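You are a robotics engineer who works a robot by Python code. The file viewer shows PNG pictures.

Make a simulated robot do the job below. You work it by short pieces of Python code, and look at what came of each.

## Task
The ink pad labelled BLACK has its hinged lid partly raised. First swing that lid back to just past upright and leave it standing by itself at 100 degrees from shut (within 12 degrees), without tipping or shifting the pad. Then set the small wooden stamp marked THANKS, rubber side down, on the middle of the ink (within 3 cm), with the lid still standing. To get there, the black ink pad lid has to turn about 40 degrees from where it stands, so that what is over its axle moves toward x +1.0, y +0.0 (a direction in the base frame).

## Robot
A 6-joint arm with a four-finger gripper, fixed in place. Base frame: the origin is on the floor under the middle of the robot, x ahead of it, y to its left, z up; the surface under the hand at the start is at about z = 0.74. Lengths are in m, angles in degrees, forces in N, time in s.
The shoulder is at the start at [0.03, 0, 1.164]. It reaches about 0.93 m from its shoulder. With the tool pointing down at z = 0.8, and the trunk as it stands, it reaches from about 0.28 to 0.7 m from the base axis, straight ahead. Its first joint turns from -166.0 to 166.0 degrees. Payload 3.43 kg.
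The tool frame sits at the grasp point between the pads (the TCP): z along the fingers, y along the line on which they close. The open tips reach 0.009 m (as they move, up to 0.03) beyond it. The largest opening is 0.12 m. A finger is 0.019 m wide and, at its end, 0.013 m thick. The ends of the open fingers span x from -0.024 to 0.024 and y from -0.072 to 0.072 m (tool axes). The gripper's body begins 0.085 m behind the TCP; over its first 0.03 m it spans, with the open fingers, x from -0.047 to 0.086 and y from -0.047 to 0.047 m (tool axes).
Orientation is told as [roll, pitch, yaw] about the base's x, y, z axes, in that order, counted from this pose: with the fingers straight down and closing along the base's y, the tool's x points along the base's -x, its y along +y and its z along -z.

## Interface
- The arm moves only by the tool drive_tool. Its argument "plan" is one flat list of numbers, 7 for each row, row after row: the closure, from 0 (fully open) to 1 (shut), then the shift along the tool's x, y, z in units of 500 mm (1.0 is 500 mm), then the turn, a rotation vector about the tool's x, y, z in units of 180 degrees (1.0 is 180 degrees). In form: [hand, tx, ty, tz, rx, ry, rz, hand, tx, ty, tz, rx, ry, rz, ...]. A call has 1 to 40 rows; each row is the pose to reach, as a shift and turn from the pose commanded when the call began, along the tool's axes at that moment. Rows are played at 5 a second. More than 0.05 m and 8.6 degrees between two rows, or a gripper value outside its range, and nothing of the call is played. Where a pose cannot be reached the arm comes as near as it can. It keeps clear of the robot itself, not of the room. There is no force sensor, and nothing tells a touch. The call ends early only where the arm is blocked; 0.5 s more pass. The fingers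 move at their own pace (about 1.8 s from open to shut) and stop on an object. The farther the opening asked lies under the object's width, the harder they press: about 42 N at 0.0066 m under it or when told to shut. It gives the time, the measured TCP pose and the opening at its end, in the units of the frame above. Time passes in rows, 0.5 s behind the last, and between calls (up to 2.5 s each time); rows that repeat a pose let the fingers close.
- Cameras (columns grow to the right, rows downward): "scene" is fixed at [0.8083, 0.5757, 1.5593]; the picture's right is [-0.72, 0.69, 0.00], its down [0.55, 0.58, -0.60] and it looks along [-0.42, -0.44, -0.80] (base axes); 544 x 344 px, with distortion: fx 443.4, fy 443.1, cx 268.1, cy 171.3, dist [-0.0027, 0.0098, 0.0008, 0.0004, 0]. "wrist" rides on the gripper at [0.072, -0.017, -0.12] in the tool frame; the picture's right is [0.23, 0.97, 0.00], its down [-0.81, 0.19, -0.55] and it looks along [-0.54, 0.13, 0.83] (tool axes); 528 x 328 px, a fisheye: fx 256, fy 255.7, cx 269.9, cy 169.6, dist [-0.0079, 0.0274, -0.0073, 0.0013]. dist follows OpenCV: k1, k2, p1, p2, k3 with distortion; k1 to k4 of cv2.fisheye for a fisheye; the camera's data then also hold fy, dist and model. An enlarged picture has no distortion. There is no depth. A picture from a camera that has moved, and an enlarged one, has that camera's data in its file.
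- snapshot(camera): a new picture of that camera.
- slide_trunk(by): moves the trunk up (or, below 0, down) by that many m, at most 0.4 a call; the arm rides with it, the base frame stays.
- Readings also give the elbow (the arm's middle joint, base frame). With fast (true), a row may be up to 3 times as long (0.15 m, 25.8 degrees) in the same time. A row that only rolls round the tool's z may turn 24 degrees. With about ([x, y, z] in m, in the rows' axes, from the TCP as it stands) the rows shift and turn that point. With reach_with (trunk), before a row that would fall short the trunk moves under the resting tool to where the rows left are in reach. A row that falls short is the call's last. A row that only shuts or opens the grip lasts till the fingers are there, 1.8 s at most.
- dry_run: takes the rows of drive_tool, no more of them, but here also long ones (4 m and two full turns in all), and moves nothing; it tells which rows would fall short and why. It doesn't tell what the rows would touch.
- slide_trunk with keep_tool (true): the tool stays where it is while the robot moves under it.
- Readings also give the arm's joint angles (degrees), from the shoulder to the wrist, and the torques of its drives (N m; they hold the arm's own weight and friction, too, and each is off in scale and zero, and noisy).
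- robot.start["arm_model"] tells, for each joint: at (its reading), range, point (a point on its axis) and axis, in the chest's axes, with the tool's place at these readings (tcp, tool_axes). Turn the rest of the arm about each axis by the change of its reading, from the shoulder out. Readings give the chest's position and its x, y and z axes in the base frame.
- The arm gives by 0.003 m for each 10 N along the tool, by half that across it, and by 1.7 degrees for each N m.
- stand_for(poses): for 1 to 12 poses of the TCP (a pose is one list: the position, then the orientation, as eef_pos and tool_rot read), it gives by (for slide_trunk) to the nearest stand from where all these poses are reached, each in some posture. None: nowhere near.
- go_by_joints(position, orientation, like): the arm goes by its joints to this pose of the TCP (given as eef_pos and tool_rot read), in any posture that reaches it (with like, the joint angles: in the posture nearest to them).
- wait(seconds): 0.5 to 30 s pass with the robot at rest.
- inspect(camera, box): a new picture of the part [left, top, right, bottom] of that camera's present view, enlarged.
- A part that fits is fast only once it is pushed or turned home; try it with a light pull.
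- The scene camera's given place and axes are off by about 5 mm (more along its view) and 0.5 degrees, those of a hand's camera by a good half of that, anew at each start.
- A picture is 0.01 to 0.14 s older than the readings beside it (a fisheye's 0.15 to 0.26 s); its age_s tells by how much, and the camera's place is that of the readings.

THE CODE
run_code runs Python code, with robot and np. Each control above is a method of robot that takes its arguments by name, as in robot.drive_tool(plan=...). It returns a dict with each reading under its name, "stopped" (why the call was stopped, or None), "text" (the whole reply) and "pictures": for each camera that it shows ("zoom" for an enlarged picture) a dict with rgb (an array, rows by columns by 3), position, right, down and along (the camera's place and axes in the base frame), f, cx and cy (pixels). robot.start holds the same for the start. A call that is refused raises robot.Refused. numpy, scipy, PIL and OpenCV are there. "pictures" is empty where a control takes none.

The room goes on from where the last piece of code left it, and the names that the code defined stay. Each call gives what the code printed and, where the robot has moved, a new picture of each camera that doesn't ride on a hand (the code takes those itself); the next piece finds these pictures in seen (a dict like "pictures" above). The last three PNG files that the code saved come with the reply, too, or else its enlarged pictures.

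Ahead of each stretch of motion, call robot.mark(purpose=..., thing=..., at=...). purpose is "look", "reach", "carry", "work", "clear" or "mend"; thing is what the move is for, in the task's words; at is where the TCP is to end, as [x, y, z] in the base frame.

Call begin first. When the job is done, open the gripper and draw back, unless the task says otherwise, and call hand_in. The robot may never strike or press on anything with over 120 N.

Request:
begin()

```text
The code runs in /workdir/runs/start0.
time: 0.0
eef_pos: [0.5569, -0.0167, 1.0577]
tool_rot: [0.0, -0.1, 0.0]
gripper_width: 0.1199
joint angles: [1.9, 33.7, 0.0, 86.6, 0.0, 59.7, -1.9]
joint torques: [-1.41, -14.9, 2.29, -5.91, -0.18, 0.13, 0.07]
elbow: [0.2555, -0.0081, 1.4374]
trunk travel left (down, up): [-0.075, 0.365]
chest position: [0.0006, 0.0, 1.1641]
chest axes: [[1.0, -0.0002, 0.0], [0.0002, 1.0, 0.0], [0.0, 0.0, 1.0]]
at 0 s; pictures: scene
```

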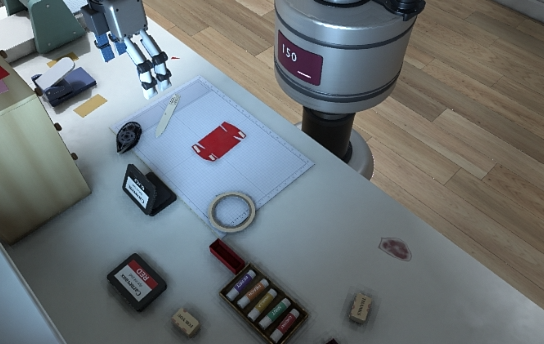

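```python
import numpy as np, json
from PIL import Image
print({k:(v if k!='pictures' else list(v)) for k,v in robot.start.items()})
w=robot.snapshot(camera='wrist')
print(w['text'])
p=w['pictures']['wrist']
print({k:v for k,v in p.items() if k!='rgb'})
Image.fromarray(p['rgb']).resize((1056,656),Image.LANCZOS).save('w0.png')
s=robot.snapshot(camera='scene')['pictures']['scene']
print({k:v for k,v in s.items() if k!='rgb'})
Image.fromarray(s['rgb']).resize((1632,1032),Image.LANCZOS).save('s0.png')
z=robot.inspect(camera='scene',box=[105,145,195,235])['pictures']['zoom']
print({k:v for k,v in z.items() if k!='rgb'}, z['rgb'].shape)
Image.fromarray(z['rgb']).save('z0.png')
```

```text
{'stopped': None, 'text': 'time: 0.0\neef_pos: [0.5569, -0.0167, 1.0577]\ntool_rot: [0.0, -0.1, 0.0]\ngripper_width: 0.1199\njoint angles: [1.9, 33.7, 0.0, 86.6, 0.0, 59.7, -1.9]\njoint torques: [-1.41, -14.9, 2.29, -5.91, -0.18, 0.13, 0.07]\nelbow: [0.2555, -0.0081, 1.4374]\ntrunk travel left (down, up): [-0.075, 0.365]\nchest position: [0.0006, 0.0, 1.1641]\nchest axes: [[1.0, -0.0002, 0.0], [0.0002, 1.0, 0.0], [0.0, 0.0, 1.0]]', 'time': 0.0, 'eef_pos': [0.5569, -0.0167, 1.0577], 'tool_rot': [0.0, -0.1, 0.0], 'gripper_width': 0.1199, 'joint angles': [1.9, 33.7, 0.0, 86.6, 0.0, 59.7, -1.9], 'joint torques': [-1.41, -14.9, 2.29, -5.91, -0.18, 0.13, 0.07], 'elbow': [0.2555, -0.0081, 1.4374], 'trunk travel left (down, up)': [-0.075, 0.365], 'chest position': [0.0006, 0.0, 1.1641], 'chest axes': [[1.0, -0.0002, 0.0], [0.0002, 1.0, 0.0], [0.0, 0.0, 1.0]], 'pictures': ['scene', 'wrist'], 'arm_model': {'at': [1.93, 33.65, 0.0, 86.61, 0.0, 59.74, -1.92], 'range': [[-164.0, 164.0], [-84.0, 118.0], [0.0, 0.0], [2.0, 147.0], [-164.0, 164.0], [-115.0, 115.0], [-172.0, 172.0]], 'point': [[0.03, 0.0, -0.1637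], [0.03, 0.0, 0.0], [0.0888, -0.002, 0.0883], [0.2566, -0.0076, 0.2738], [0.3654, -0.0113, 0.2532], [0.557, -0.0178, 0.1413], [0.557, -0.0178, 0.0713]], 'axis': [[0.0, 0.0, -1.0], [0.0337, 0.9994, 0.0], [0.0, 0.0, 0.0], [0.0337, 0.9994, 0.0], [0.8633, -0.0291, -0.5039], [0.0337, 0.9994, 0.0], [0.0, 0.0, -1.0]], 'slides': [False, False, False, False, False, False, False], 'tcp': [0.557, -0.0178, -0.1067], 'tool_axes': [[-1.0, 0.0002, 0.0], [0.0002, 1.0, 0.0], [0.0, 0.0, -1.0]]}}
taken
{'position': array([ 0.4858, -0.0345,  1.176 ]), 'right': array([-2.285e-01,  9.735e-01,  8.000e-04]), 'down': array([0.8112, 0.1899, 0.5531]), 'along': array([ 0.5383,  0.127 , -0.8331]), 'f': 256.0, 'cx': 269.9, 'cy': 169.6, 'fy': 255.7, 'dist': array([-0.0079,  0.0274, -0.0073,  0.0013]), 'model': 'fisheye', 'age_s': 0.195}
{'position': array([0.8083, 0.5757, 1.5593]), 'right': array([-0.7225,  0.6914,  0.    ]), 'down': array([ 0.5505,  0.5753, -0.605 ]), 'along': array([-0.4183, -0.4371, -0.7962]), 'f': 443.4, 'cx': 268.1, 'cy': 171.3, 'fy': 443.1, 'dist': array([-0.0027,  0.0098,  0.0008,  0.0004,  0.    ]), 'model': 'radial', 'age_s': 0.043}
{'position': array([0.8083, 0.5757, 1.5593]), 'right': array([-0.7225,  0.6914,  0.    ]), 'down': array([ 0.5505,  0.5753, -0.605 ]), 'along': array([-0.4183, -0.4371, -0.7962]), 'f': 1699.8, 'cx': 724.8, 'cy': 101.1, 'age_s': 0.043} (346, 544, 3)
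at 0 s; pictures: w0.png, s0.png, z0.png
```

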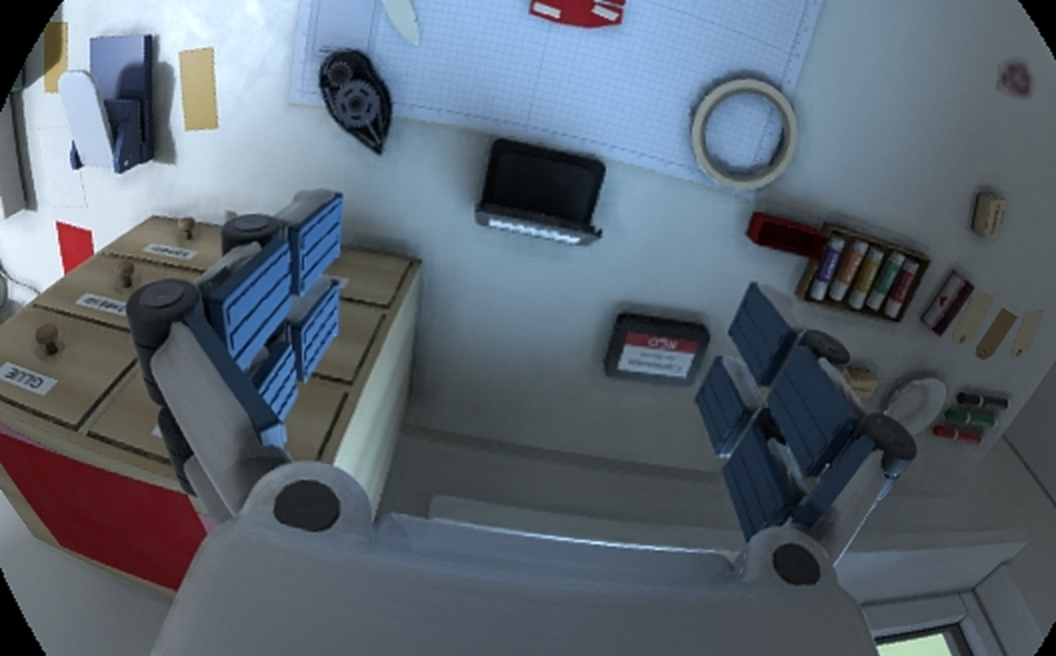

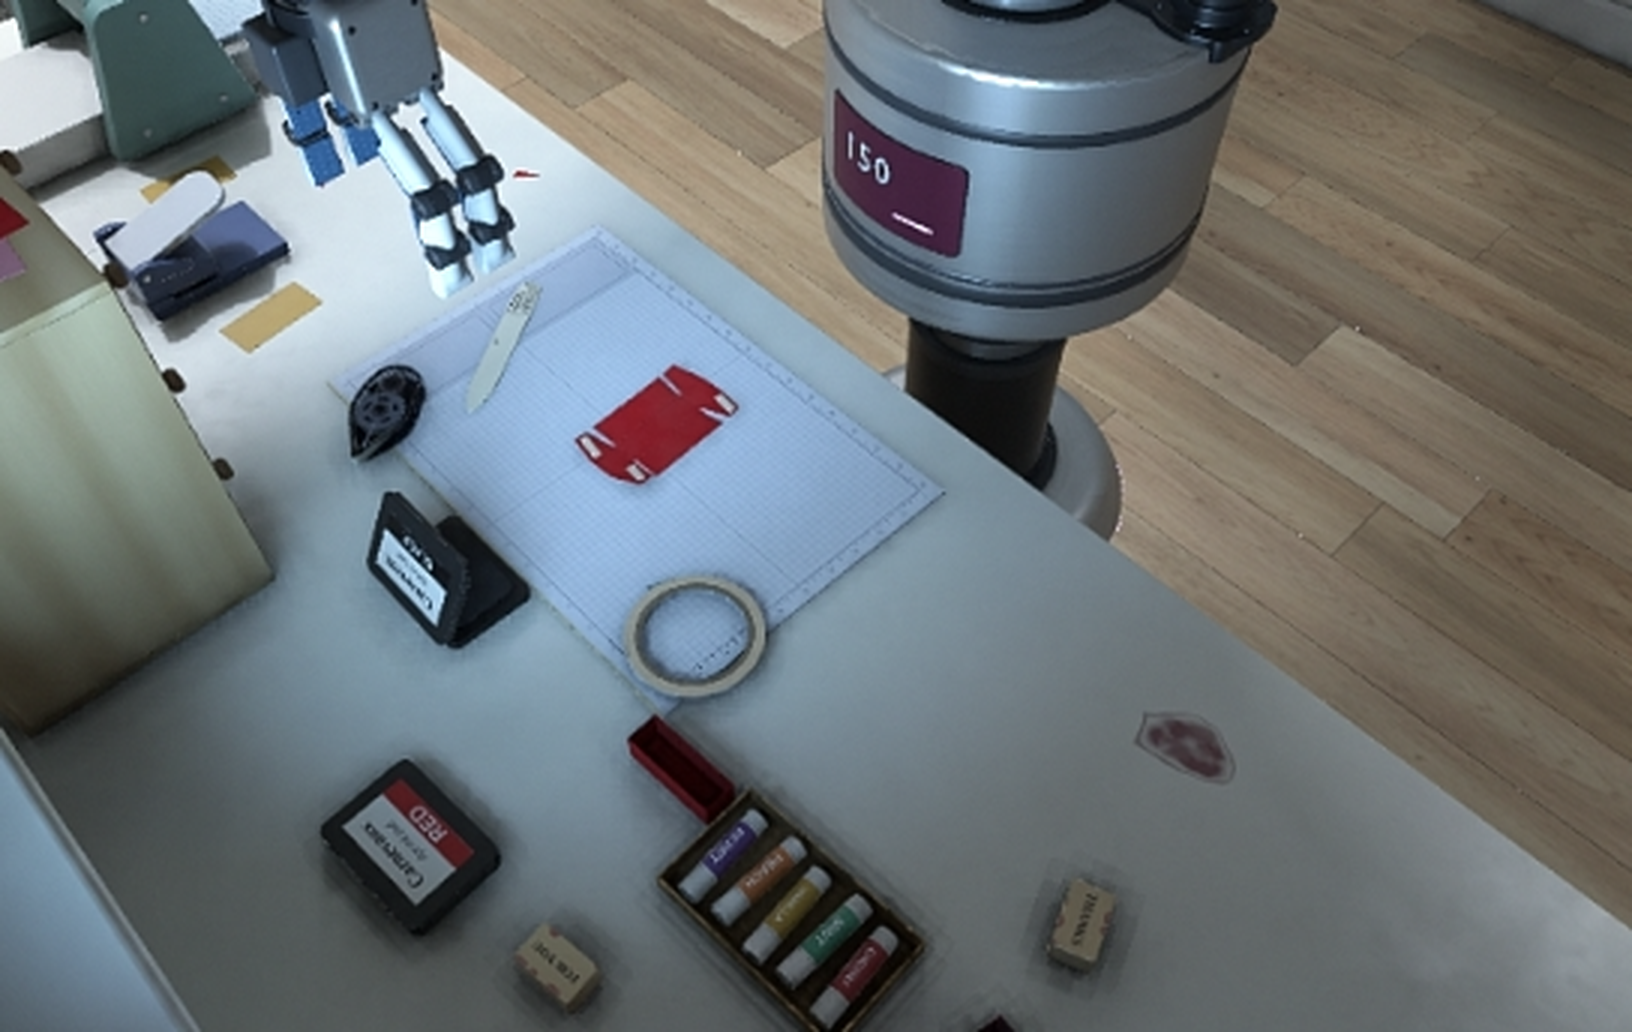

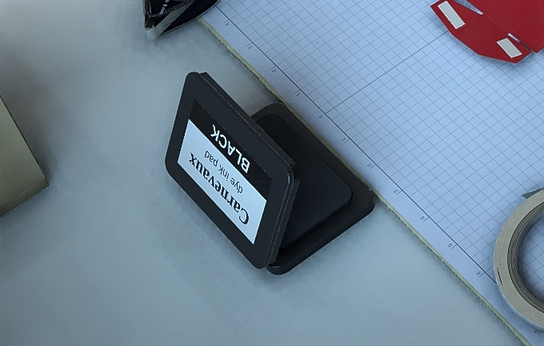

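```python
def zoom(cam,box,name,scale=2,gamma=1.0):
    z=robot.inspect(camera=cam,box=box)['pictures']['zoom']
    a=z['rgb'].astype(float)/255
    a=(a**gamma*255).clip(0,255).astype(np.uint8)
    im=Image.fromarray(a)
    im=im.resize((im.width*scale,im.height*scale),Image.BICUBIC)
    im.save(name)
    z=dict(z); z['scale']=scale
    print(name,im.size,{k:v for k,v in z.items() if k!='rgb'})
    return z
zs1=zoom('scene',[110,158,200,218],'zs1.png',2,0.6)
zw1=zoom('wrist',[225,62,315,130],'zw1.png',2,0.6)
zs2=zoom('scene',[325,282,405,332],'zs2.png',2,0.7)
```

```text
zs1.png (1088, 692) {'position': array([0.8083, 0.5757, 1.5593]), 'right': array([-0.7225,  0.6914,  0.    ]), 'down': array([ 0.5505,  0.5753, -0.605 ]), 'along': array([-0.4183, -0.4371, -0.7962]), 'f': 2550.9, 'cx': 922.9, 'cy': 76.5, 'age_s': 0.043, 'scale': 2}
zw1.png (1056, 1056) {'position': array([ 0.4858, -0.0345,  1.176 ]), 'right': array([-2.285e-01,  9.735e-01,  8.000e-04]), 'down': array([0.8112, 0.1899, 0.5531]), 'along': array([ 0.5383,  0.127 , -0.8331]), 'f': 1395.7, 'cx': 263.4, 'cy': 689.0, 'age_s': 0.195, 'scale': 2}
zs2.png (1088, 692) {'position': array([0.8083, 0.5757, 1.5593]), 'right': array([-0.7225,  0.6914,  0.    ]), 'down': array([ 0.5505,  0.5753, -0.605 ]), 'along': array([-0.4183, -0.4371, -0.7962]), 'f': 3017.6, 'cx': -387.2, 'cy': -750.7, 'age_s': 0.043, 'scale': 2}
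at 0 s; pictures: zs1.png, zw1.png, zs2.png
```

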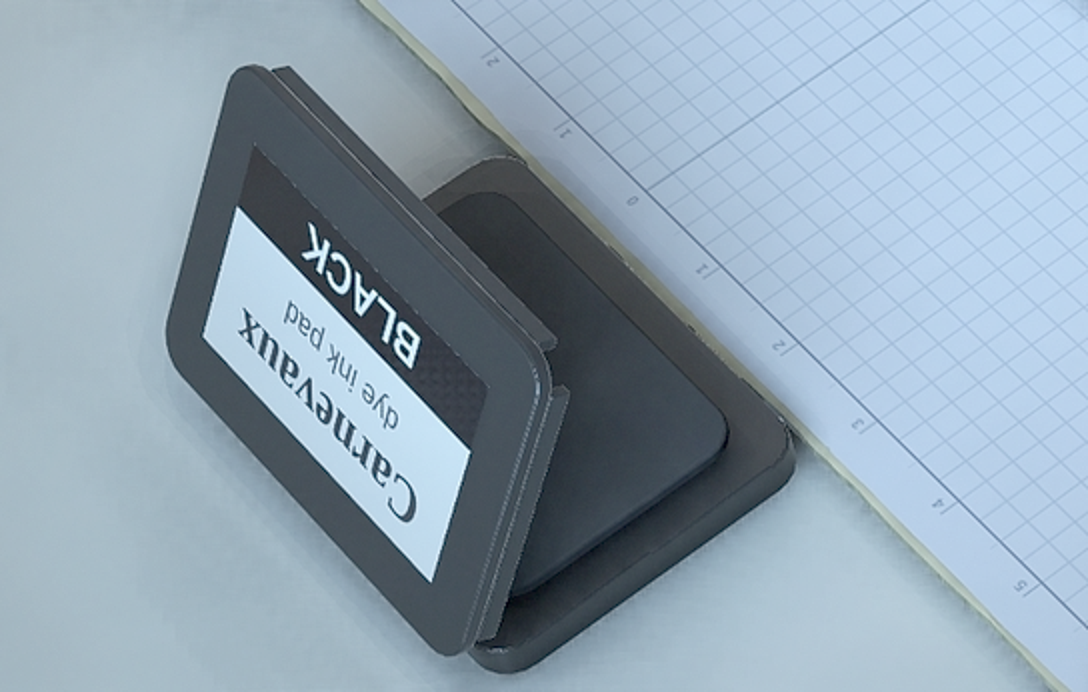

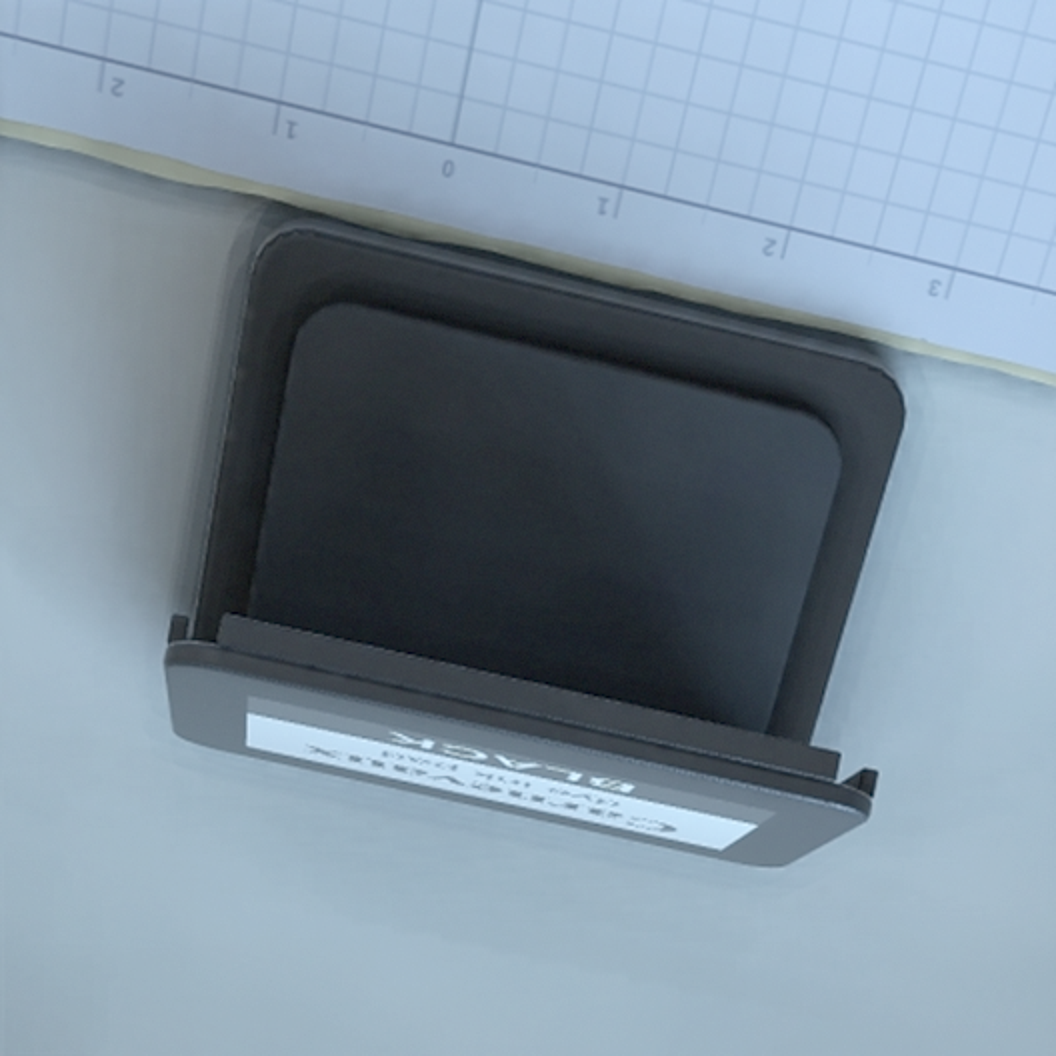

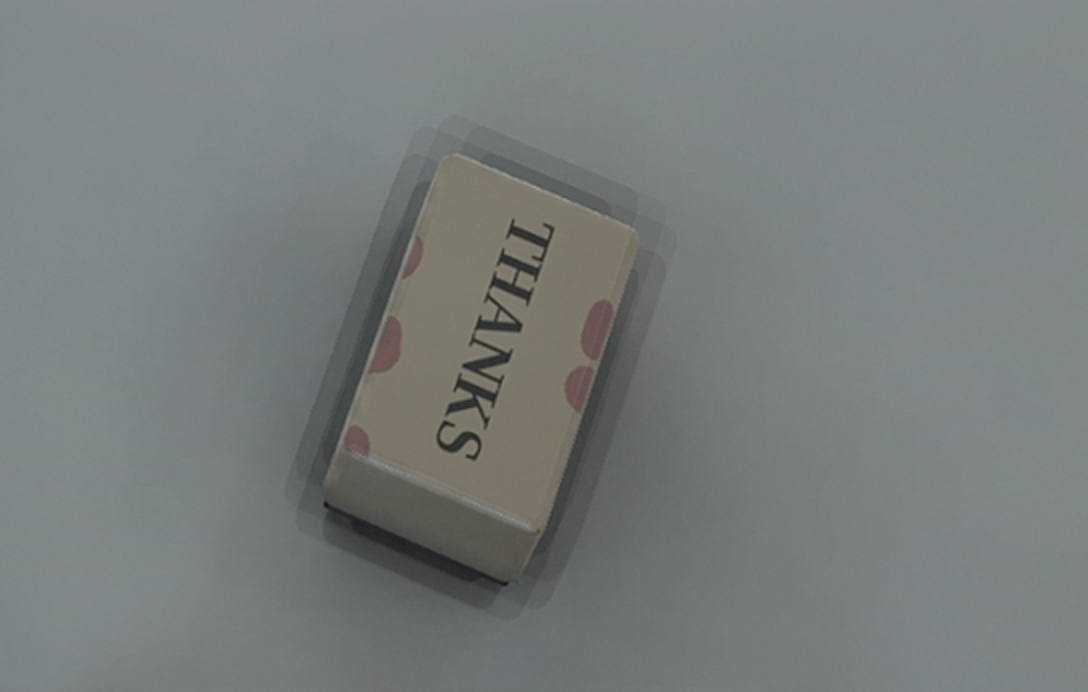

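```python
def ray(z,u,v):
    s=z.get('scale',1)
    u=(u+0.5)/s-0.5; v=(v+0.5)/s-0.5
    d=np.array(z['along'])+np.array(z['right'])*(u-z['cx'])/z['f']+np.array(z['down'])*(v-z['cy'])/z['f']
    return np.array(z['position']),d/np.linalg.norm(d)
def proj(z,P):
    s=z.get('scale',1)
    q=np.asarray(P)-z['position']
    d=q@z['along']
    u=z['cx']+z['f']*(q@z['right'])/d; v=z['cy']+z['f']*(q@z['down'])/d
    return np.stack([(u+0.5)*s-0.5,(v+0.5)*s-0.5],-1)
def tri(*rs):
    A=np.zeros((3,3));b=np.zeros(3)
    for o,d in rs:
        M=np.eye(3)-np.outer(d,d);A+=M;b+=M@o
    P=np.linalg.solve(A,b)
    return P,[np.linalg.norm(np.cross(P-o,d)) for o,d in rs]
def onz(z,u,v,h):
    o,d=ray(z,u,v); return o+d*(h-o[2])/d[2]
np.set_printoptions(precision=4,suppress=True)
pairs={'lab_bl(-y hinge)':((203,337),(246,747)),'lab(+y hinge)':((432,582),(721,850)),'lab mid -y':((237,207),(246,712)),'lab mid +y':((471,451),(757,823)),
'lab top -y':((254,144),(248,696)),'lab top +y':((489,386),(775,812)),
'mat0':((648,190),(455,146)),'mat1':((718,263),(619,187)),'mat2':((793,337),(787,230)),'mat3':((872,415),(952,271)),'mat-1':((573,123),(279,103)),'mat-2':((495,50),(103,60)),
'lip -y':((288,66),(228,612)),'lip +y':((556,343),(838,752))}
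for k,(a,b) in pairs.items():
    print(k,*tri(ray(zs1,*a),ray(zw1,*b)))
zw2=zoom('wrist',[470,85,520,130],'zw2.png',2,0.6)
zs3=zoom('scene',[160,295,220,344],'zs3.png',2,0.7)
```

```text
lab_bl(-y hinge) [ 0.6473 -0.0411  0.7687] [np.float64(0.0010887841743467785), np.float64(0.0010887841743466493)]
lab(+y hinge) [0.6471 0.034  0.7679] [np.float64(0.0009154161451673731), np.float64(0.0009154161451674232)]
lab mid -y [ 0.6318 -0.0416  0.7951] [np.float64(0.0010373413366047146), np.float64(0.0010373413366048054)]
lab mid +y [0.6315 0.0336 0.7943] [np.float64(0.000889226400875041), np.float64(0.0008892264008749306)]
lab top -y [ 0.6245 -0.0415  0.808 ] [np.float64(0.0009520473120447767), np.float64(0.0009520473120447756)]
lab top +y [0.6243 0.0333 0.8074] [np.float64(0.0007513714428034764), np.float64(0.0007513714428034826)]
mat0 [ 0.56   -0.0276  0.7479] [np.float64(0.0003492612436736605), np.float64(0.00034926124367386)]
mat1 [ 0.5603 -0.0036  0.7474] [np.float64(0.0005880228468103564), np.float64(0.0005880228468101735)]
mat2 [0.5604 0.0214 0.7479] [np.float64(0.000698682287442447), np.float64(0.0006986822874424073)]
mat3 [0.5603 0.0465 0.7476] [np.float64(0.0006651298656069057), np.float64(0.0006651298656068047)]
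mat-1 [ 0.5605 -0.053   0.7462] [np.float64(0.0003562469053213317), np.float64(0.0003562469053214747)]
mat-2 [ 0.5609 -0.0784  0.7471] [np.float64(0.000878988037692602), np.float64(0.000878988037692679)]
lip -y [ 0.6114 -0.0461  0.8156] [np.float64(0.0013537542778859534), np.float64(0.0013537542778858634)]
lip +y [0.6117 0.0381 0.8135] [np.float64(0.0007314235226318982), np.float64(0.0007314235226320935)]
zw2.png (1056, 1056) {'position': array([ 0.4858, -0.0345,  1.176 ]), 'right': array([-0.2285,  0.9735,  0.0008]), 'down': array([0.8112, 0.1899, 0.5531]), 'along': array([ 0.5383,  0.127 , -0.8331]), 'f': 989.4, 'cx': -986.8, 'cy': 618.0, 'age_s': 0.195, 'scale': 2}
zs3.png (1088, 692) {'position': array([0.8083, 0.5757, 1.5593]), 'right': array([-0.7225,  0.6914,  0.    ]), 'down': array([ 0.5505,  0.5753, -0.605 ]), 'along': array([-0.4183, -0.4371, -0.7962]), 'f': 3130.0, 'cx': 823.5, 'cy': -873.6, 'age_s': 0.043, 'scale': 2}
at 0 s; pictures: zw2.png, zs3.png
```

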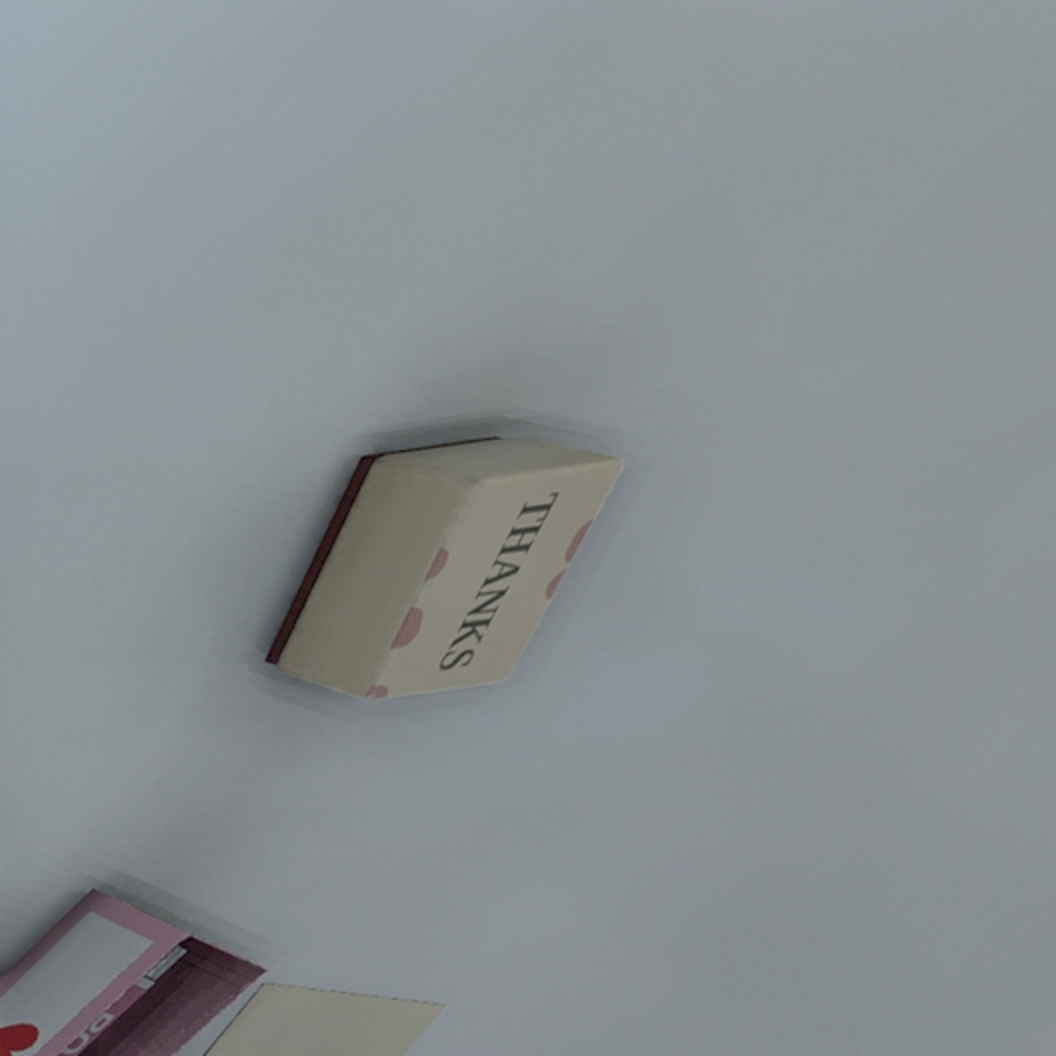

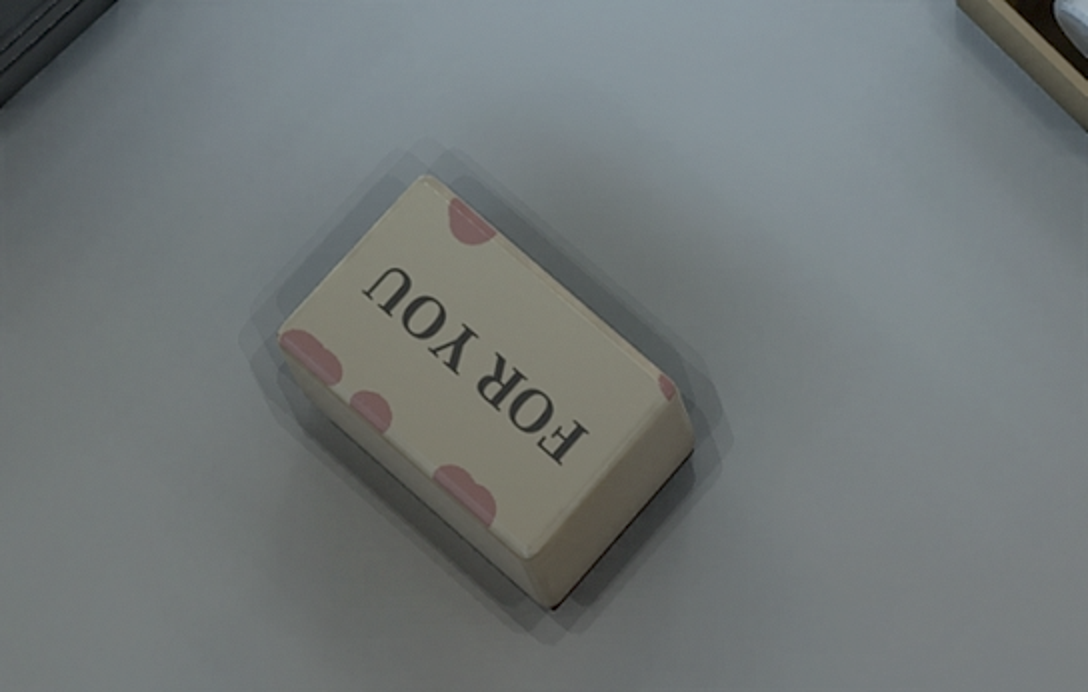

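```python
pairs={'T-left':((447,152),(474,479)),'T-right':((639,230),(625,459)),'S-right':((538,533),(510,680)),'S-left':((342,448),(366,698)),
'T1':((553,224),(556,493)),'rub S-left':((325,507),(267,661))}
Q={}
for k,(a,b) in pairs.items():
    P,e=tri(ray(zs2,*a),ray(zw2,*b));Q[k]=P
    print(k,P,np.round(e,4))
c=[Q[k] for k in ['T-left','T-right','S-right','S-left']]
print(np.mean(c,0),[np.linalg.norm(c[i]-c[(i+1)%4]) for i in range(4)])
for h in (0.765,0.77):
    c=[onz(zs2,*pairs[k][0],h) for k in ['T-left','T-right','S-right','S-left']]
    print(h,np.mean(c,0),[np.linalg.norm(c[i]-c[(i+1)%4]) for i in range(4)], np.degrees(np.arctan2(*((c[2]-c[1]+c[3]-c[0])[[1,0]]))))
pairs={'base front -y':((503,155),(272,233)),'base front +y':((790,437),(899,378)),'ink front -y':((485,192),(314,313)),'ink front +y':((725,425),(832,428)),
'lid top -y':((247,65),(168,650)),'lid top +y':((543,365),(868,800)),'lid bot -y':((168,355),(178,738)),'lid bot +y':((449,655),(785,865))}
for k,(a,b) in pairs.items():
    P,e=tri(ray(zs1,*a),ray(zw1,*b));Q[k]=P
    print(k,P,np.round(e,4))
zs4=zoom('scene',[130,190,175,220],'zs4.png',2,0.45)
zs5=zoom('scene',[100,245,175,315],'zs5.png',2,0.55)
zw5=zoom('wrist',[295,145,365,205],'zw5.png',2,0.55)
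```

```text
T-left [0.4653 0.4605 0.7646] [0.0012 0.0012]
T-right [0.4553 0.4856 0.7652] [0.0011 0.0011]
S-right [0.4971 0.5024 0.7657] [0.0018 0.0018]
S-left [0.507  0.4772 0.7651] [0.0016 0.0016]
T1 [0.4636 0.4771 0.7661] [0.001 0.001]
rub S-left [0.5062 0.4779 0.7417] [0.0015 0.0015]
[0.4812 0.4814 0.7651] [np.float64(0.026996650890850404), np.float64(0.04501531563468321), np.float64(0.027088003373769782), np.float64(0.04493890916420449)]
0.765 [0.4826 0.4811 0.765 ] [np.float64(0.027052171920051743), np.float64(0.04534614843955451), np.float64(0.027001741582978467), np.float64(0.04502052720432892)] 21.357782093806836
0.77 [0.4847 0.4817 0.77  ] [np.float64(0.026881882533673504), np.float64(0.04506070120022707), np.float64(0.026831769648048454), np.float64(0.04473712970209848)] 21.357782093806915
base front -y [ 0.5768 -0.0509  0.7525] [0.0007 0.0007]
base front +y [0.5759 0.0426 0.7518] [0.0009 0.0009]
ink front -y [ 0.5856 -0.043   0.7559] [0.0009 0.0009]
ink front +y [0.5842 0.0344 0.7556] [0.0009 0.0009]
lid top -y [ 0.6174 -0.0524  0.8155] [0.0004 0.0004]
lid top +y [0.6167 0.0432 0.8167] [0.0012 0.0012]
lid bot -y [ 0.6525 -0.0516  0.7571] [0.0006 0.0006]
lid bot +y [0.6513 0.0452 0.7605] [0.0022 0.0022]
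zs4.png (1088, 692) {'position': array([0.8083, 0.5757, 1.5593]), 'right': array([-0.7225,  0.6914,  0.    ]), 'down': array([ 0.5505,  0.5753, -0.605 ]), 'along': array([-0.4183, -0.4371, -0.7962]), 'f': 5108.7, 'cx': 1603.9, 'cy': -215.8, 'age_s': 0.043, 'scale': 2}
zs5.png (1088, 692) {'position': array([0.8083, 0.5757, 1.5593]), 'right': array([-0.7225,  0.6914,  0.    ]), 'down': array([ 0.5505,  0.5753, -0.605 ]), 'along': array([-0.4183, -0.4371, -0.7962]), 'f': 2190.3, 'cx': 917.3, 'cy': -364.3, 'age_s': 0.043, 'scale': 2}
zw5.png (1056, 1056) {'position': array([ 0.4858, -0.0345,  1.176 ]), 'right': array([-0.2285,  0.9735,  0.0008]), 'down': array([0.8112, 0.1899, 0.5531]), 'along': array([ 0.5383,  0.127 , -0.8331]), 'f': 1795.2, 'cx': -176.5, 'cy': 223.3, 'age_s': 0.195, 'scale': 2}
at 0 s; pictures: zs4.png, zs5.png, zw5.png
```

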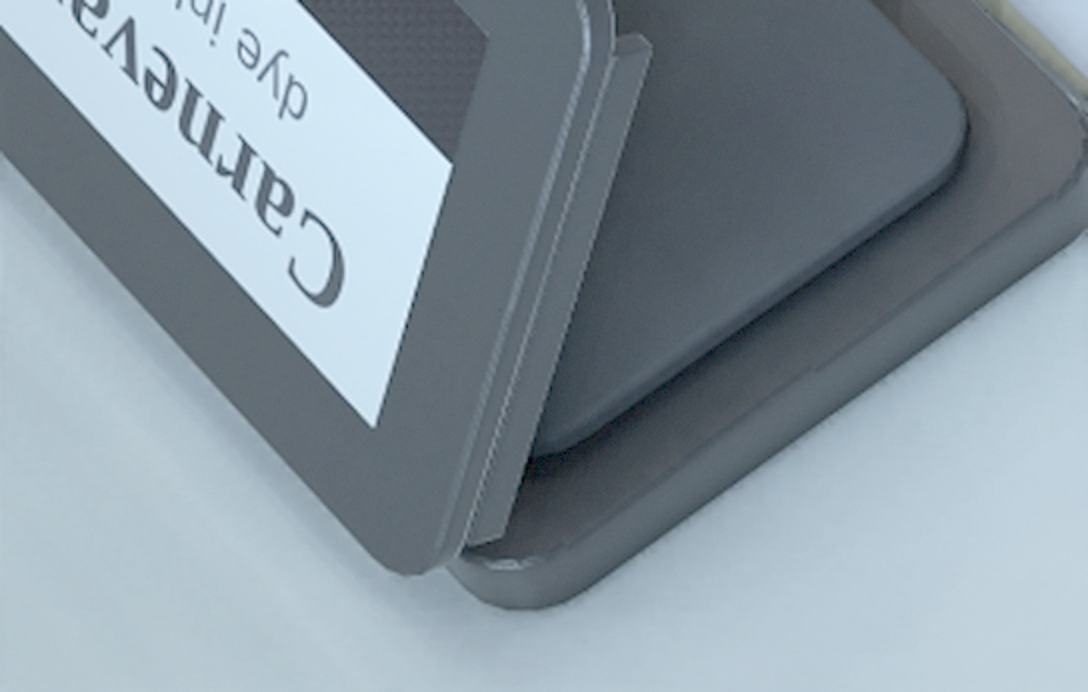

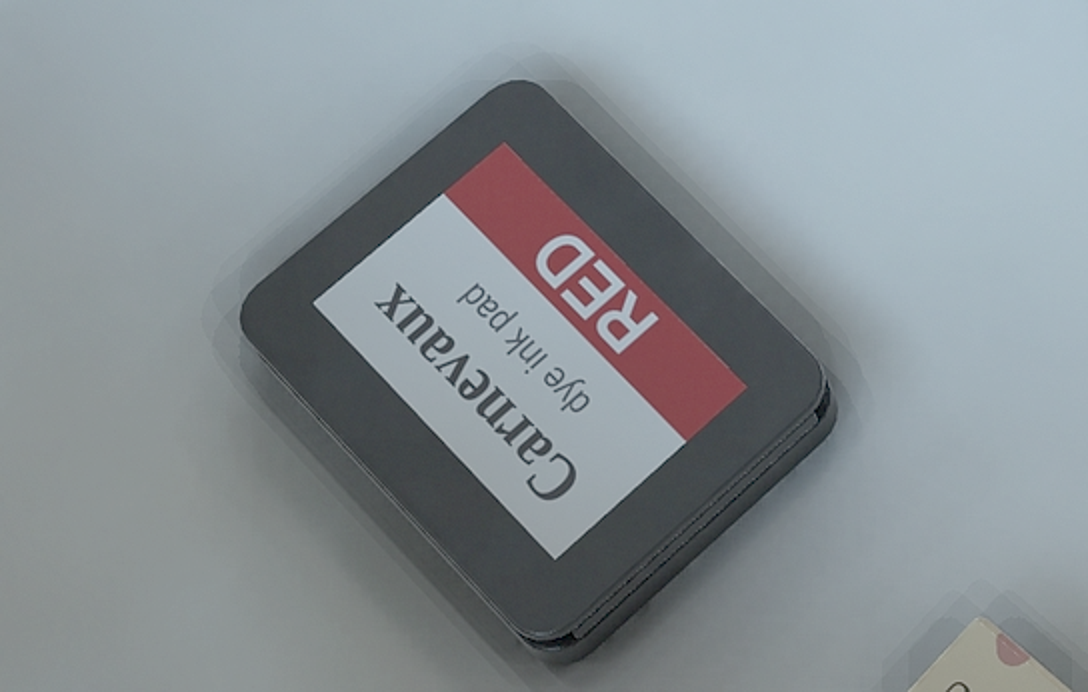

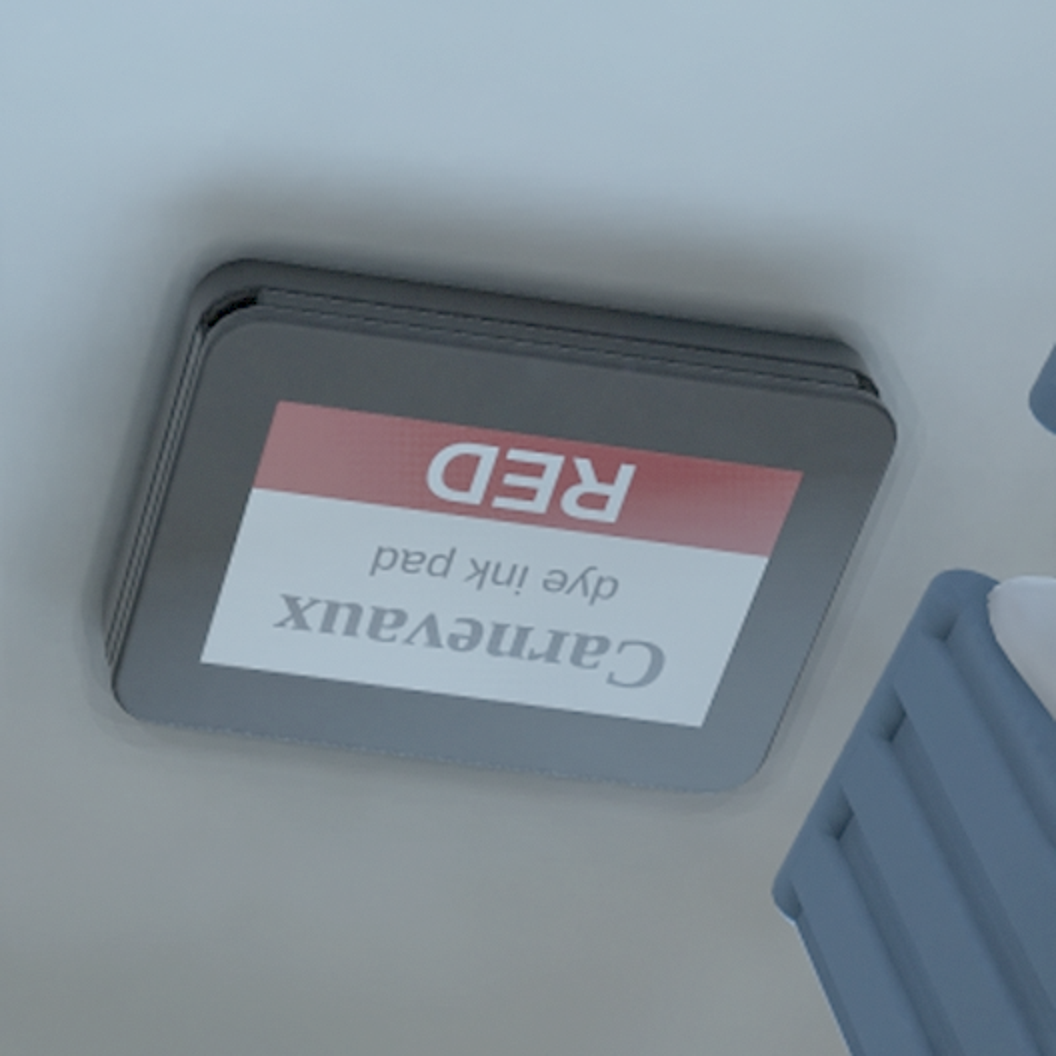

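```python
pairs={'lab hinge -y':((313,303),(201,661)),'lab hinge +y':((556,559),(700,727)),'lab top -y':((504,141),(279,401)),'lab top +y':((747,387),(804,471)),
'lid f -y':((517,80),(222,328)),'lid f +y':((820,385),(887,415)),'lid b -y':((241,315),(122,708)),'lid b +y':((540,635),(750,786))}
for k,(a,b) in pairs.items():
    P,e=tri(ray(zs5,*a),ray(zw5,*b));Q['r'+k]=P
    print(k,P,np.round(e,4))
import cv2
def ray_raw(p,u,v):
    K=np.array([[p['f'],0,p['cx']],[0,p['fy'],p['cy']],[0,0,1]])
    pt=np.array([[[u,v]]],float)
    if p['model']=='fisheye': n=cv2.fisheye.undistortPoints(pt,K,np.array(p['dist']))[0,0]
    else: n=cv2.undistortPoints(pt,K,np.array(p['dist']))[0,0]
    d=np.array(p['along'])+n[0]*np.array(p['right'])+n[1]*np.array(p['down'])
    return np.array(p['position']),d/np.linalg.norm(d)
def onz_raw(p,u,v,h):
    o,d=ray_raw(p,u,v); return o+d*(h-o[2])/d[2]
print('box foot',tri(ray_raw(s,273/3,578/3),ray_raw(p,421/2,261/2)))
print('box foot back',onz_raw(s,30/3,735/3,0.743),onz_raw(p,405/2,425/2,0.743))
print('box top',tri(ray_raw(s,118/3,285/3),ray_raw(p,320/2,470/2)))
print('tape',onz_raw(s,695/3,636/3,0.755))
# base bottom edge
for uv in [(520,609),(600,583),(800,440),(1070,248)]: print(onz(zs4,*uv,0.743))
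for uv in [(505,567),(560,550),(800,385),(1060,190)]: print('top',onz(zs4,*uv,0.7515))
print('lip',[tri(ray(zs4,652,45),ray(zw1,877,771))])
zs6=zoom('scene',[0,20,110,200],'zs6.png',2,0.8)
zs7=zoom('scene',[70,0,190,110],'zs7.png',2,0.8)
```

```text
lab hinge -y [0.7749 0.115  0.759 ] [0.0018 0.0018]
lab hinge +y [0.7696 0.1905 0.7588] [0.0015 0.0015]
lab top -y [0.729  0.1114 0.7595] [0.0015 0.0015]
lab top +y [0.7239 0.1871 0.7587] [0.0016 0.0016]
lid f -y [0.7198 0.1007 0.7581] [0.001 0.001]
lid f +y [0.7133 0.1956 0.757 ] [0.0015 0.0015]
lid b -y [0.7864 0.1068 0.758 ] [0.0016 0.0016]
lid b +y [0.7792 0.2015 0.7591] [0.0025 0.0025]
box foot (array([ 0.7054, -0.0989,  0.7451]), [np.float64(0.0019367791411700043), np.float64(0.0019367791411699414)])
box foot back [ 0.8936 -0.1017  0.743 ] [ 0.9211 -0.0963  0.743 ]
box top (array([ 0.6971, -0.106 ,  1.0206]), [np.float64(0.009159725388962441), np.float64(0.009159725388962434)])
tape [0.5171 0.1592 0.755 ]
[0.6445 0.0424 0.743 ]
[0.6374 0.0452 0.743 ]
[0.6147 0.0451 0.743 ]
[0.5833 0.0452 0.743 ]
top [0.6446 0.0432 0.7515]
top [0.6398 0.0452 0.7515]
top [0.6131 0.0457 0.7515]
top [0.5824 0.0447 0.7515]
lip [(array([0.6148, 0.0451, 0.8087]), [np.float64(0.000741549095259365), np.float64(0.0007415490952594345)])]
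zs6.png (1088, 692) {'position': array([0.8083, 0.5757, 1.5593]), 'right': array([-0.7225,  0.6914,  0.    ]), 'down': array([ 0.5505,  0.5753, -0.605 ]), 'along': array([-0.4183, -0.4371, -0.7962]), 'f': 849.9, 'cx': 532.5, 'cy': 290.5, 'age_s': 0.043, 'scale': 2}
zs7.png (1088, 692) {'position': array([0.8083, 0.5757, 1.5593]), 'right': array([-0.7225,  0.6914,  0.    ]), 'down': array([ 0.5505,  0.5753, -0.605 ]), 'along': array([-0.4183, -0.4371, -0.7962]), 'f': 1389.8, 'cx': 705.1, 'cy': 537.9, 'age_s': 0.043, 'scale': 2}
at 0 s; pictures: zs6.png, zs7.png
```

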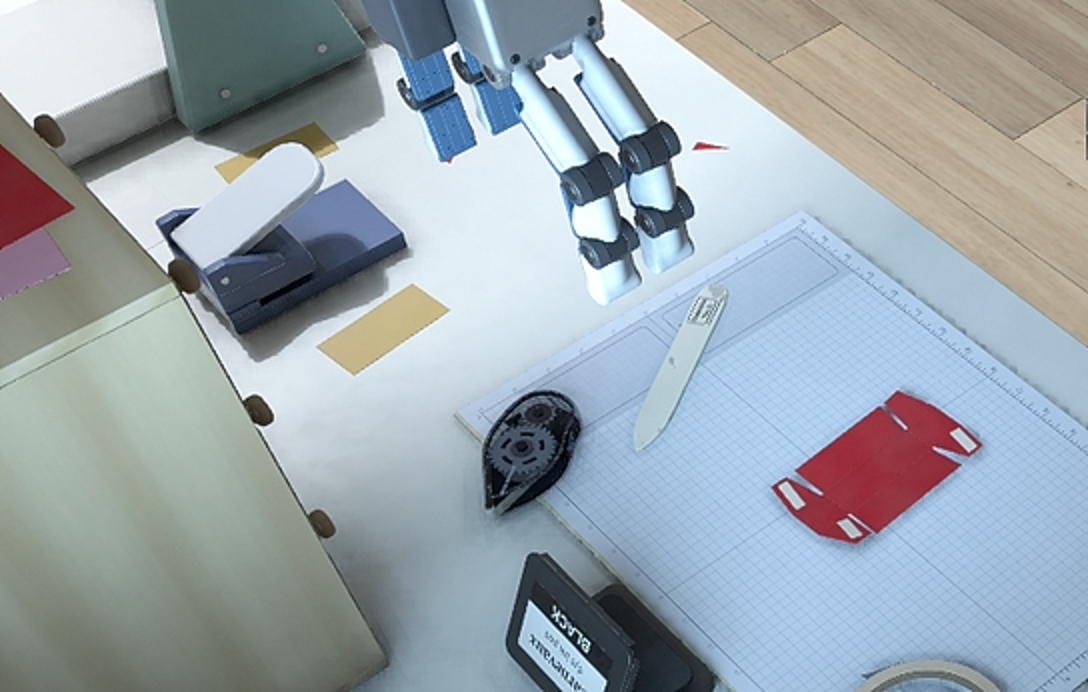

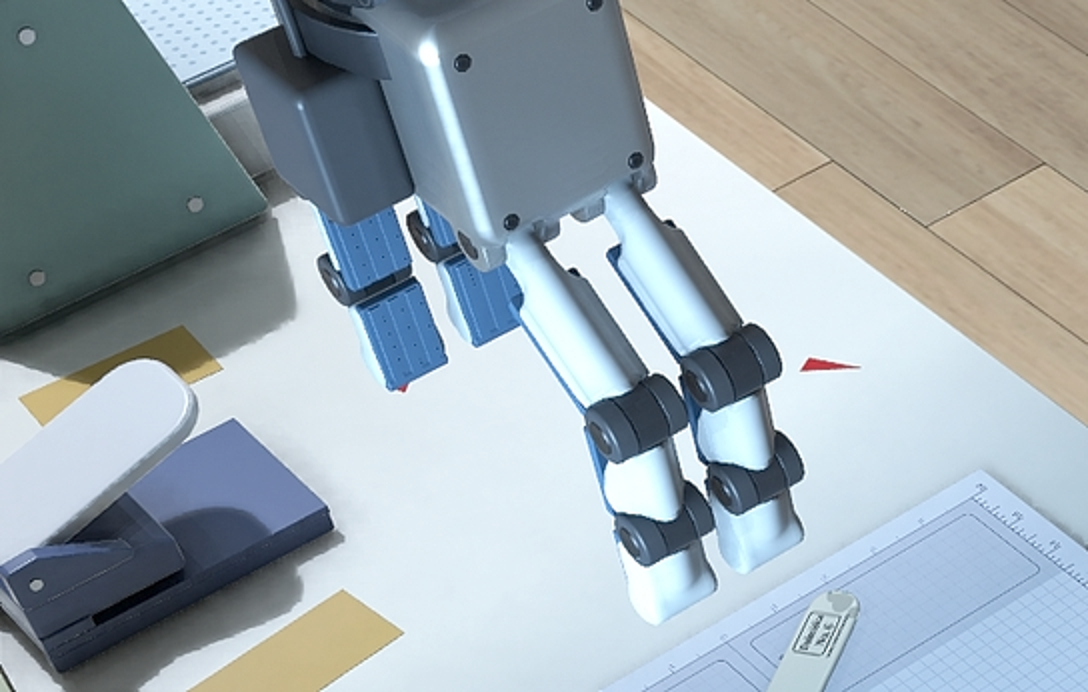

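```python
from scipy.spatial.transform import Rotation as Rot, Slerp
R0=np.diag([-1.,1.,-1.])
def Rof(rpy): return Rot.from_euler('xyz',rpy,degrees=True).as_matrix()@R0
cmd={'p':np.array([0.5569,-0.0170,1.0575]),'R':Rof([0,0,0]),'g':0.0}
def rows_of(poses):
    out=[]
    for g,P,R in poses:
        t=cmd['R'].T@(np.asarray(P)-cmd['p'])/0.5
        r=Rot.from_matrix(cmd['R'].T@R).as_rotvec()/np.pi
        out+= [float(g),*map(float,t),*map(float,r)]
    return out
def play(poses,**kw):
    r=robot.drive_tool(plan=rows_of(poses),**kw)
    g,P,R=poses[-1]
    cmd.update(p=np.array(P,float),R=R,g=g)
    print(r['text']); print('stopped',r['stopped'],'cmd',cmd['p'])
    return r
def ease(t): return 0.5-0.5*np.cos(np.pi*t)
def line(P1,rpy,g,n,gn=None):
    sl=Slerp([0,1],Rot.from_matrix([cmd['R'],Rof(rpy)]))
    gn=gn or n
    return [(cmd['g']+(g-cmd['g'])*min(1,(i+1)/gn),cmd['p']+(np.array(P1)-cmd['p'])*ease((i+1)/n),sl(ease((i+1)/n)).as_matrix()) for i in range(n)]
T=[0.572,-0.004,0.832]
poses=line(T,[0,0,0],1.0,11,gn=8)
print(robot.dry_run(plan=rows_of(poses))['text'])
print(robot.stand_for(poses=[[0.482,0.481,0.775,0,0,21.4],[0.482,0.481,0.88,0,0,21.4],[0.61,-0.004,0.79,0,0,0],[0.64,-0.004,0.85,0,0,0]])['text'])
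robot.mark(purpose='reach',thing='lid of the BLACK ink pad',at=T)
r=play(poses)
w=robot.snapshot(camera='wrist')['pictures']['wrist']
Image.fromarray(w['rgb']).resize((1056,656),Image.LANCZOS).save('w1.png')
zs8=zoom('scene',[105,135,215,220],'zs8.png',2,0.6)
```

```text
every row is in reach
by: None
time: 2.6
eef_pos: [0.5703, -0.0038, 0.8308]
tool_rot: [0.0, -0.1, 0.0]
gripper_width: 0.0001
joint angles: [0.4, 57.8, 0.0, 86.1, 0.0, 36.1, -0.4]
joint torques: [-1.82, -17.56, 2.42, -4.12, -0.13, 0.09, 0.08]
elbow: [0.3507, -0.0016, 1.3197]
joints allow a turn about the tool's z of: [170.0, -170.0]
trunk travel left (down, up): [-0.075, 0.365]
chest position: [0.0006, 0.0, 1.1641]
chest axes: [[1.0, 0.0, 0.0], [0.0, 1.0, 0.0], [0.0, 0.0, 1.0]]
stopped None cmd [ 0.572 -0.004  0.832]
zs8.png (1088, 692) {'position': array([0.8083, 0.5757, 1.5593]), 'right': array([-0.7225,  0.6914,  0.    ]), 'down': array([ 0.5505,  0.5753, -0.605 ]), 'along': array([-0.4183, -0.4371, -0.7962]), 'f': 1801.0, 'cx': 711.3, 'cy': 147.7, 'age_s': 0.045, 'scale': 2}
at 3 s; pictures: scene, w1.png, zs8.png
```

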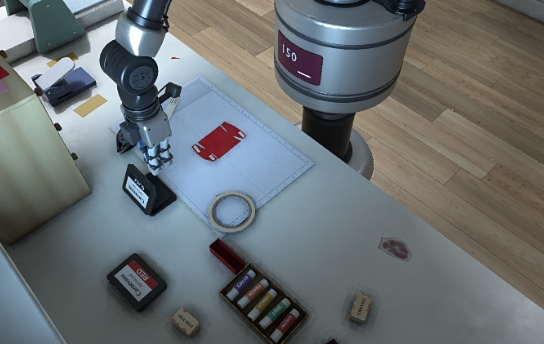

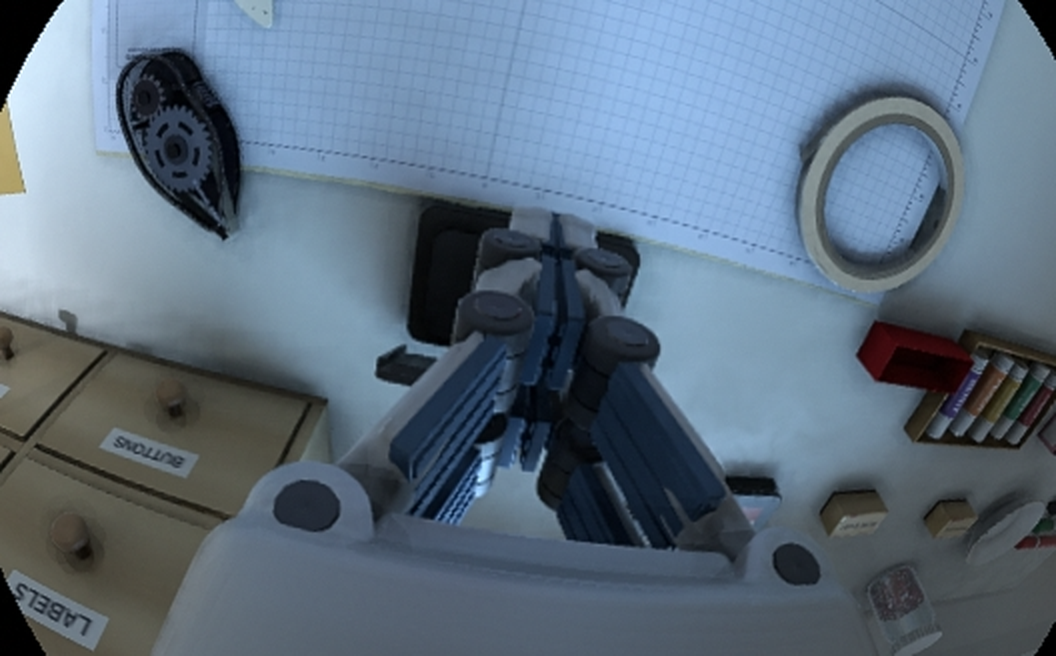

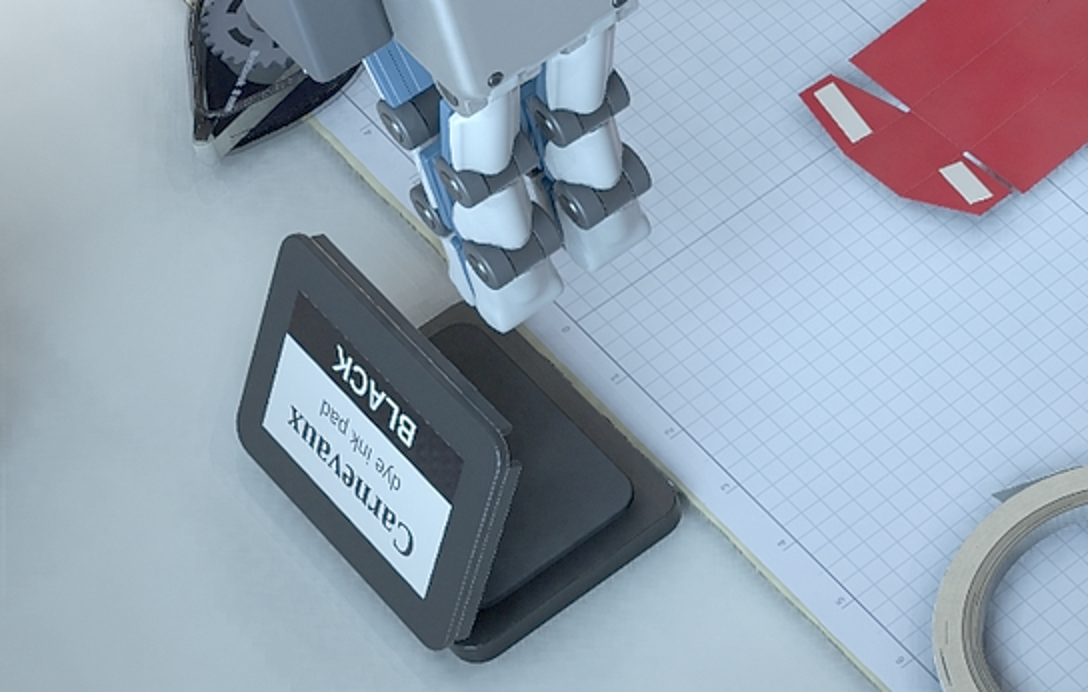

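```python
zs9=zoom('scene',[135,150,185,185],'zs9.png',2,0.7)
zw9=zoom('wrist',[180,90,330,240],'zw9.png',2,0.6)
zw10=zoom('wrist',[400,225,510,290],'zw10.png',2,0.6)
for ps in ([[0.482,0.481,0.775,0,0,21.4]],[[0.482,0.481,0.88,0,0,21.4]],[[0.61,-0.004,0.79,0,0,0]],[[0.64,-0.004,0.85,0,0,0]]):
    print(ps,robot.stand_for(poses=ps)['text'])
for P in ([0.482,0.481,0.775],[0.482,0.481,0.80],[0.482,0.481,0.88]):
    print(P,robot.dry_run(plan=rows_of([(1,P,Rof([0,0,21.4]))]))['text'])
```

```text
zs9.png (1088, 692) {'position': array([0.8083, 0.5757, 1.5593]), 'right': array([-0.7225,  0.6914,  0.    ]), 'down': array([ 0.5505,  0.5753, -0.605 ]), 'along': array([-0.4183, -0.4371, -0.7962]), 'f': 4370.4, 'cx': 1337.7, 'cy': 210.1, 'age_s': 0.045, 'scale': 2}
zw9.png (1056, 1056) {'position': array([ 0.4992, -0.0229,  0.9504]), 'right': array([-0.2301,  0.9731, -0.0009]), 'down': array([0.8112, 0.1923, 0.5522]), 'along': array([ 0.5375,  0.1264, -0.8337]), 'f': 835.0, 'cx': 319.0, 'cy': 281.0, 'age_s': 0.197, 'scale': 2}
zw10.png (1056, 1056) {'position': array([ 0.4992, -0.0229,  0.9504]), 'right': array([-0.2301,  0.9731, -0.0009]), 'down': array([0.8112, 0.1923, 0.5522]), 'along': array([ 0.5375,  0.1264, -0.8337]), 'f': 566.2, 'cx': -321.4, 'cy': -17.9, 'age_s': 0.197, 'scale': 2}
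[[0.482, 0.481, 0.775, 0, 0, 21.4]] by: None
[[0.482, 0.481, 0.88, 0, 0, 21.4]] by: None
[[0.61, -0.004, 0.79, 0, 0, 0]] by: 0.0
[[0.64, -0.004, 0.85, 0, 0, 0]] by: 0.0
[0.482, 0.481, 0.775] every row is in reach
[0.482, 0.481, 0.8] every row is in reach
[0.482, 0.481, 0.88] every row is in reach
at 3 s; pictures: scene, zs9.png, zw9.png, zw10.png
```

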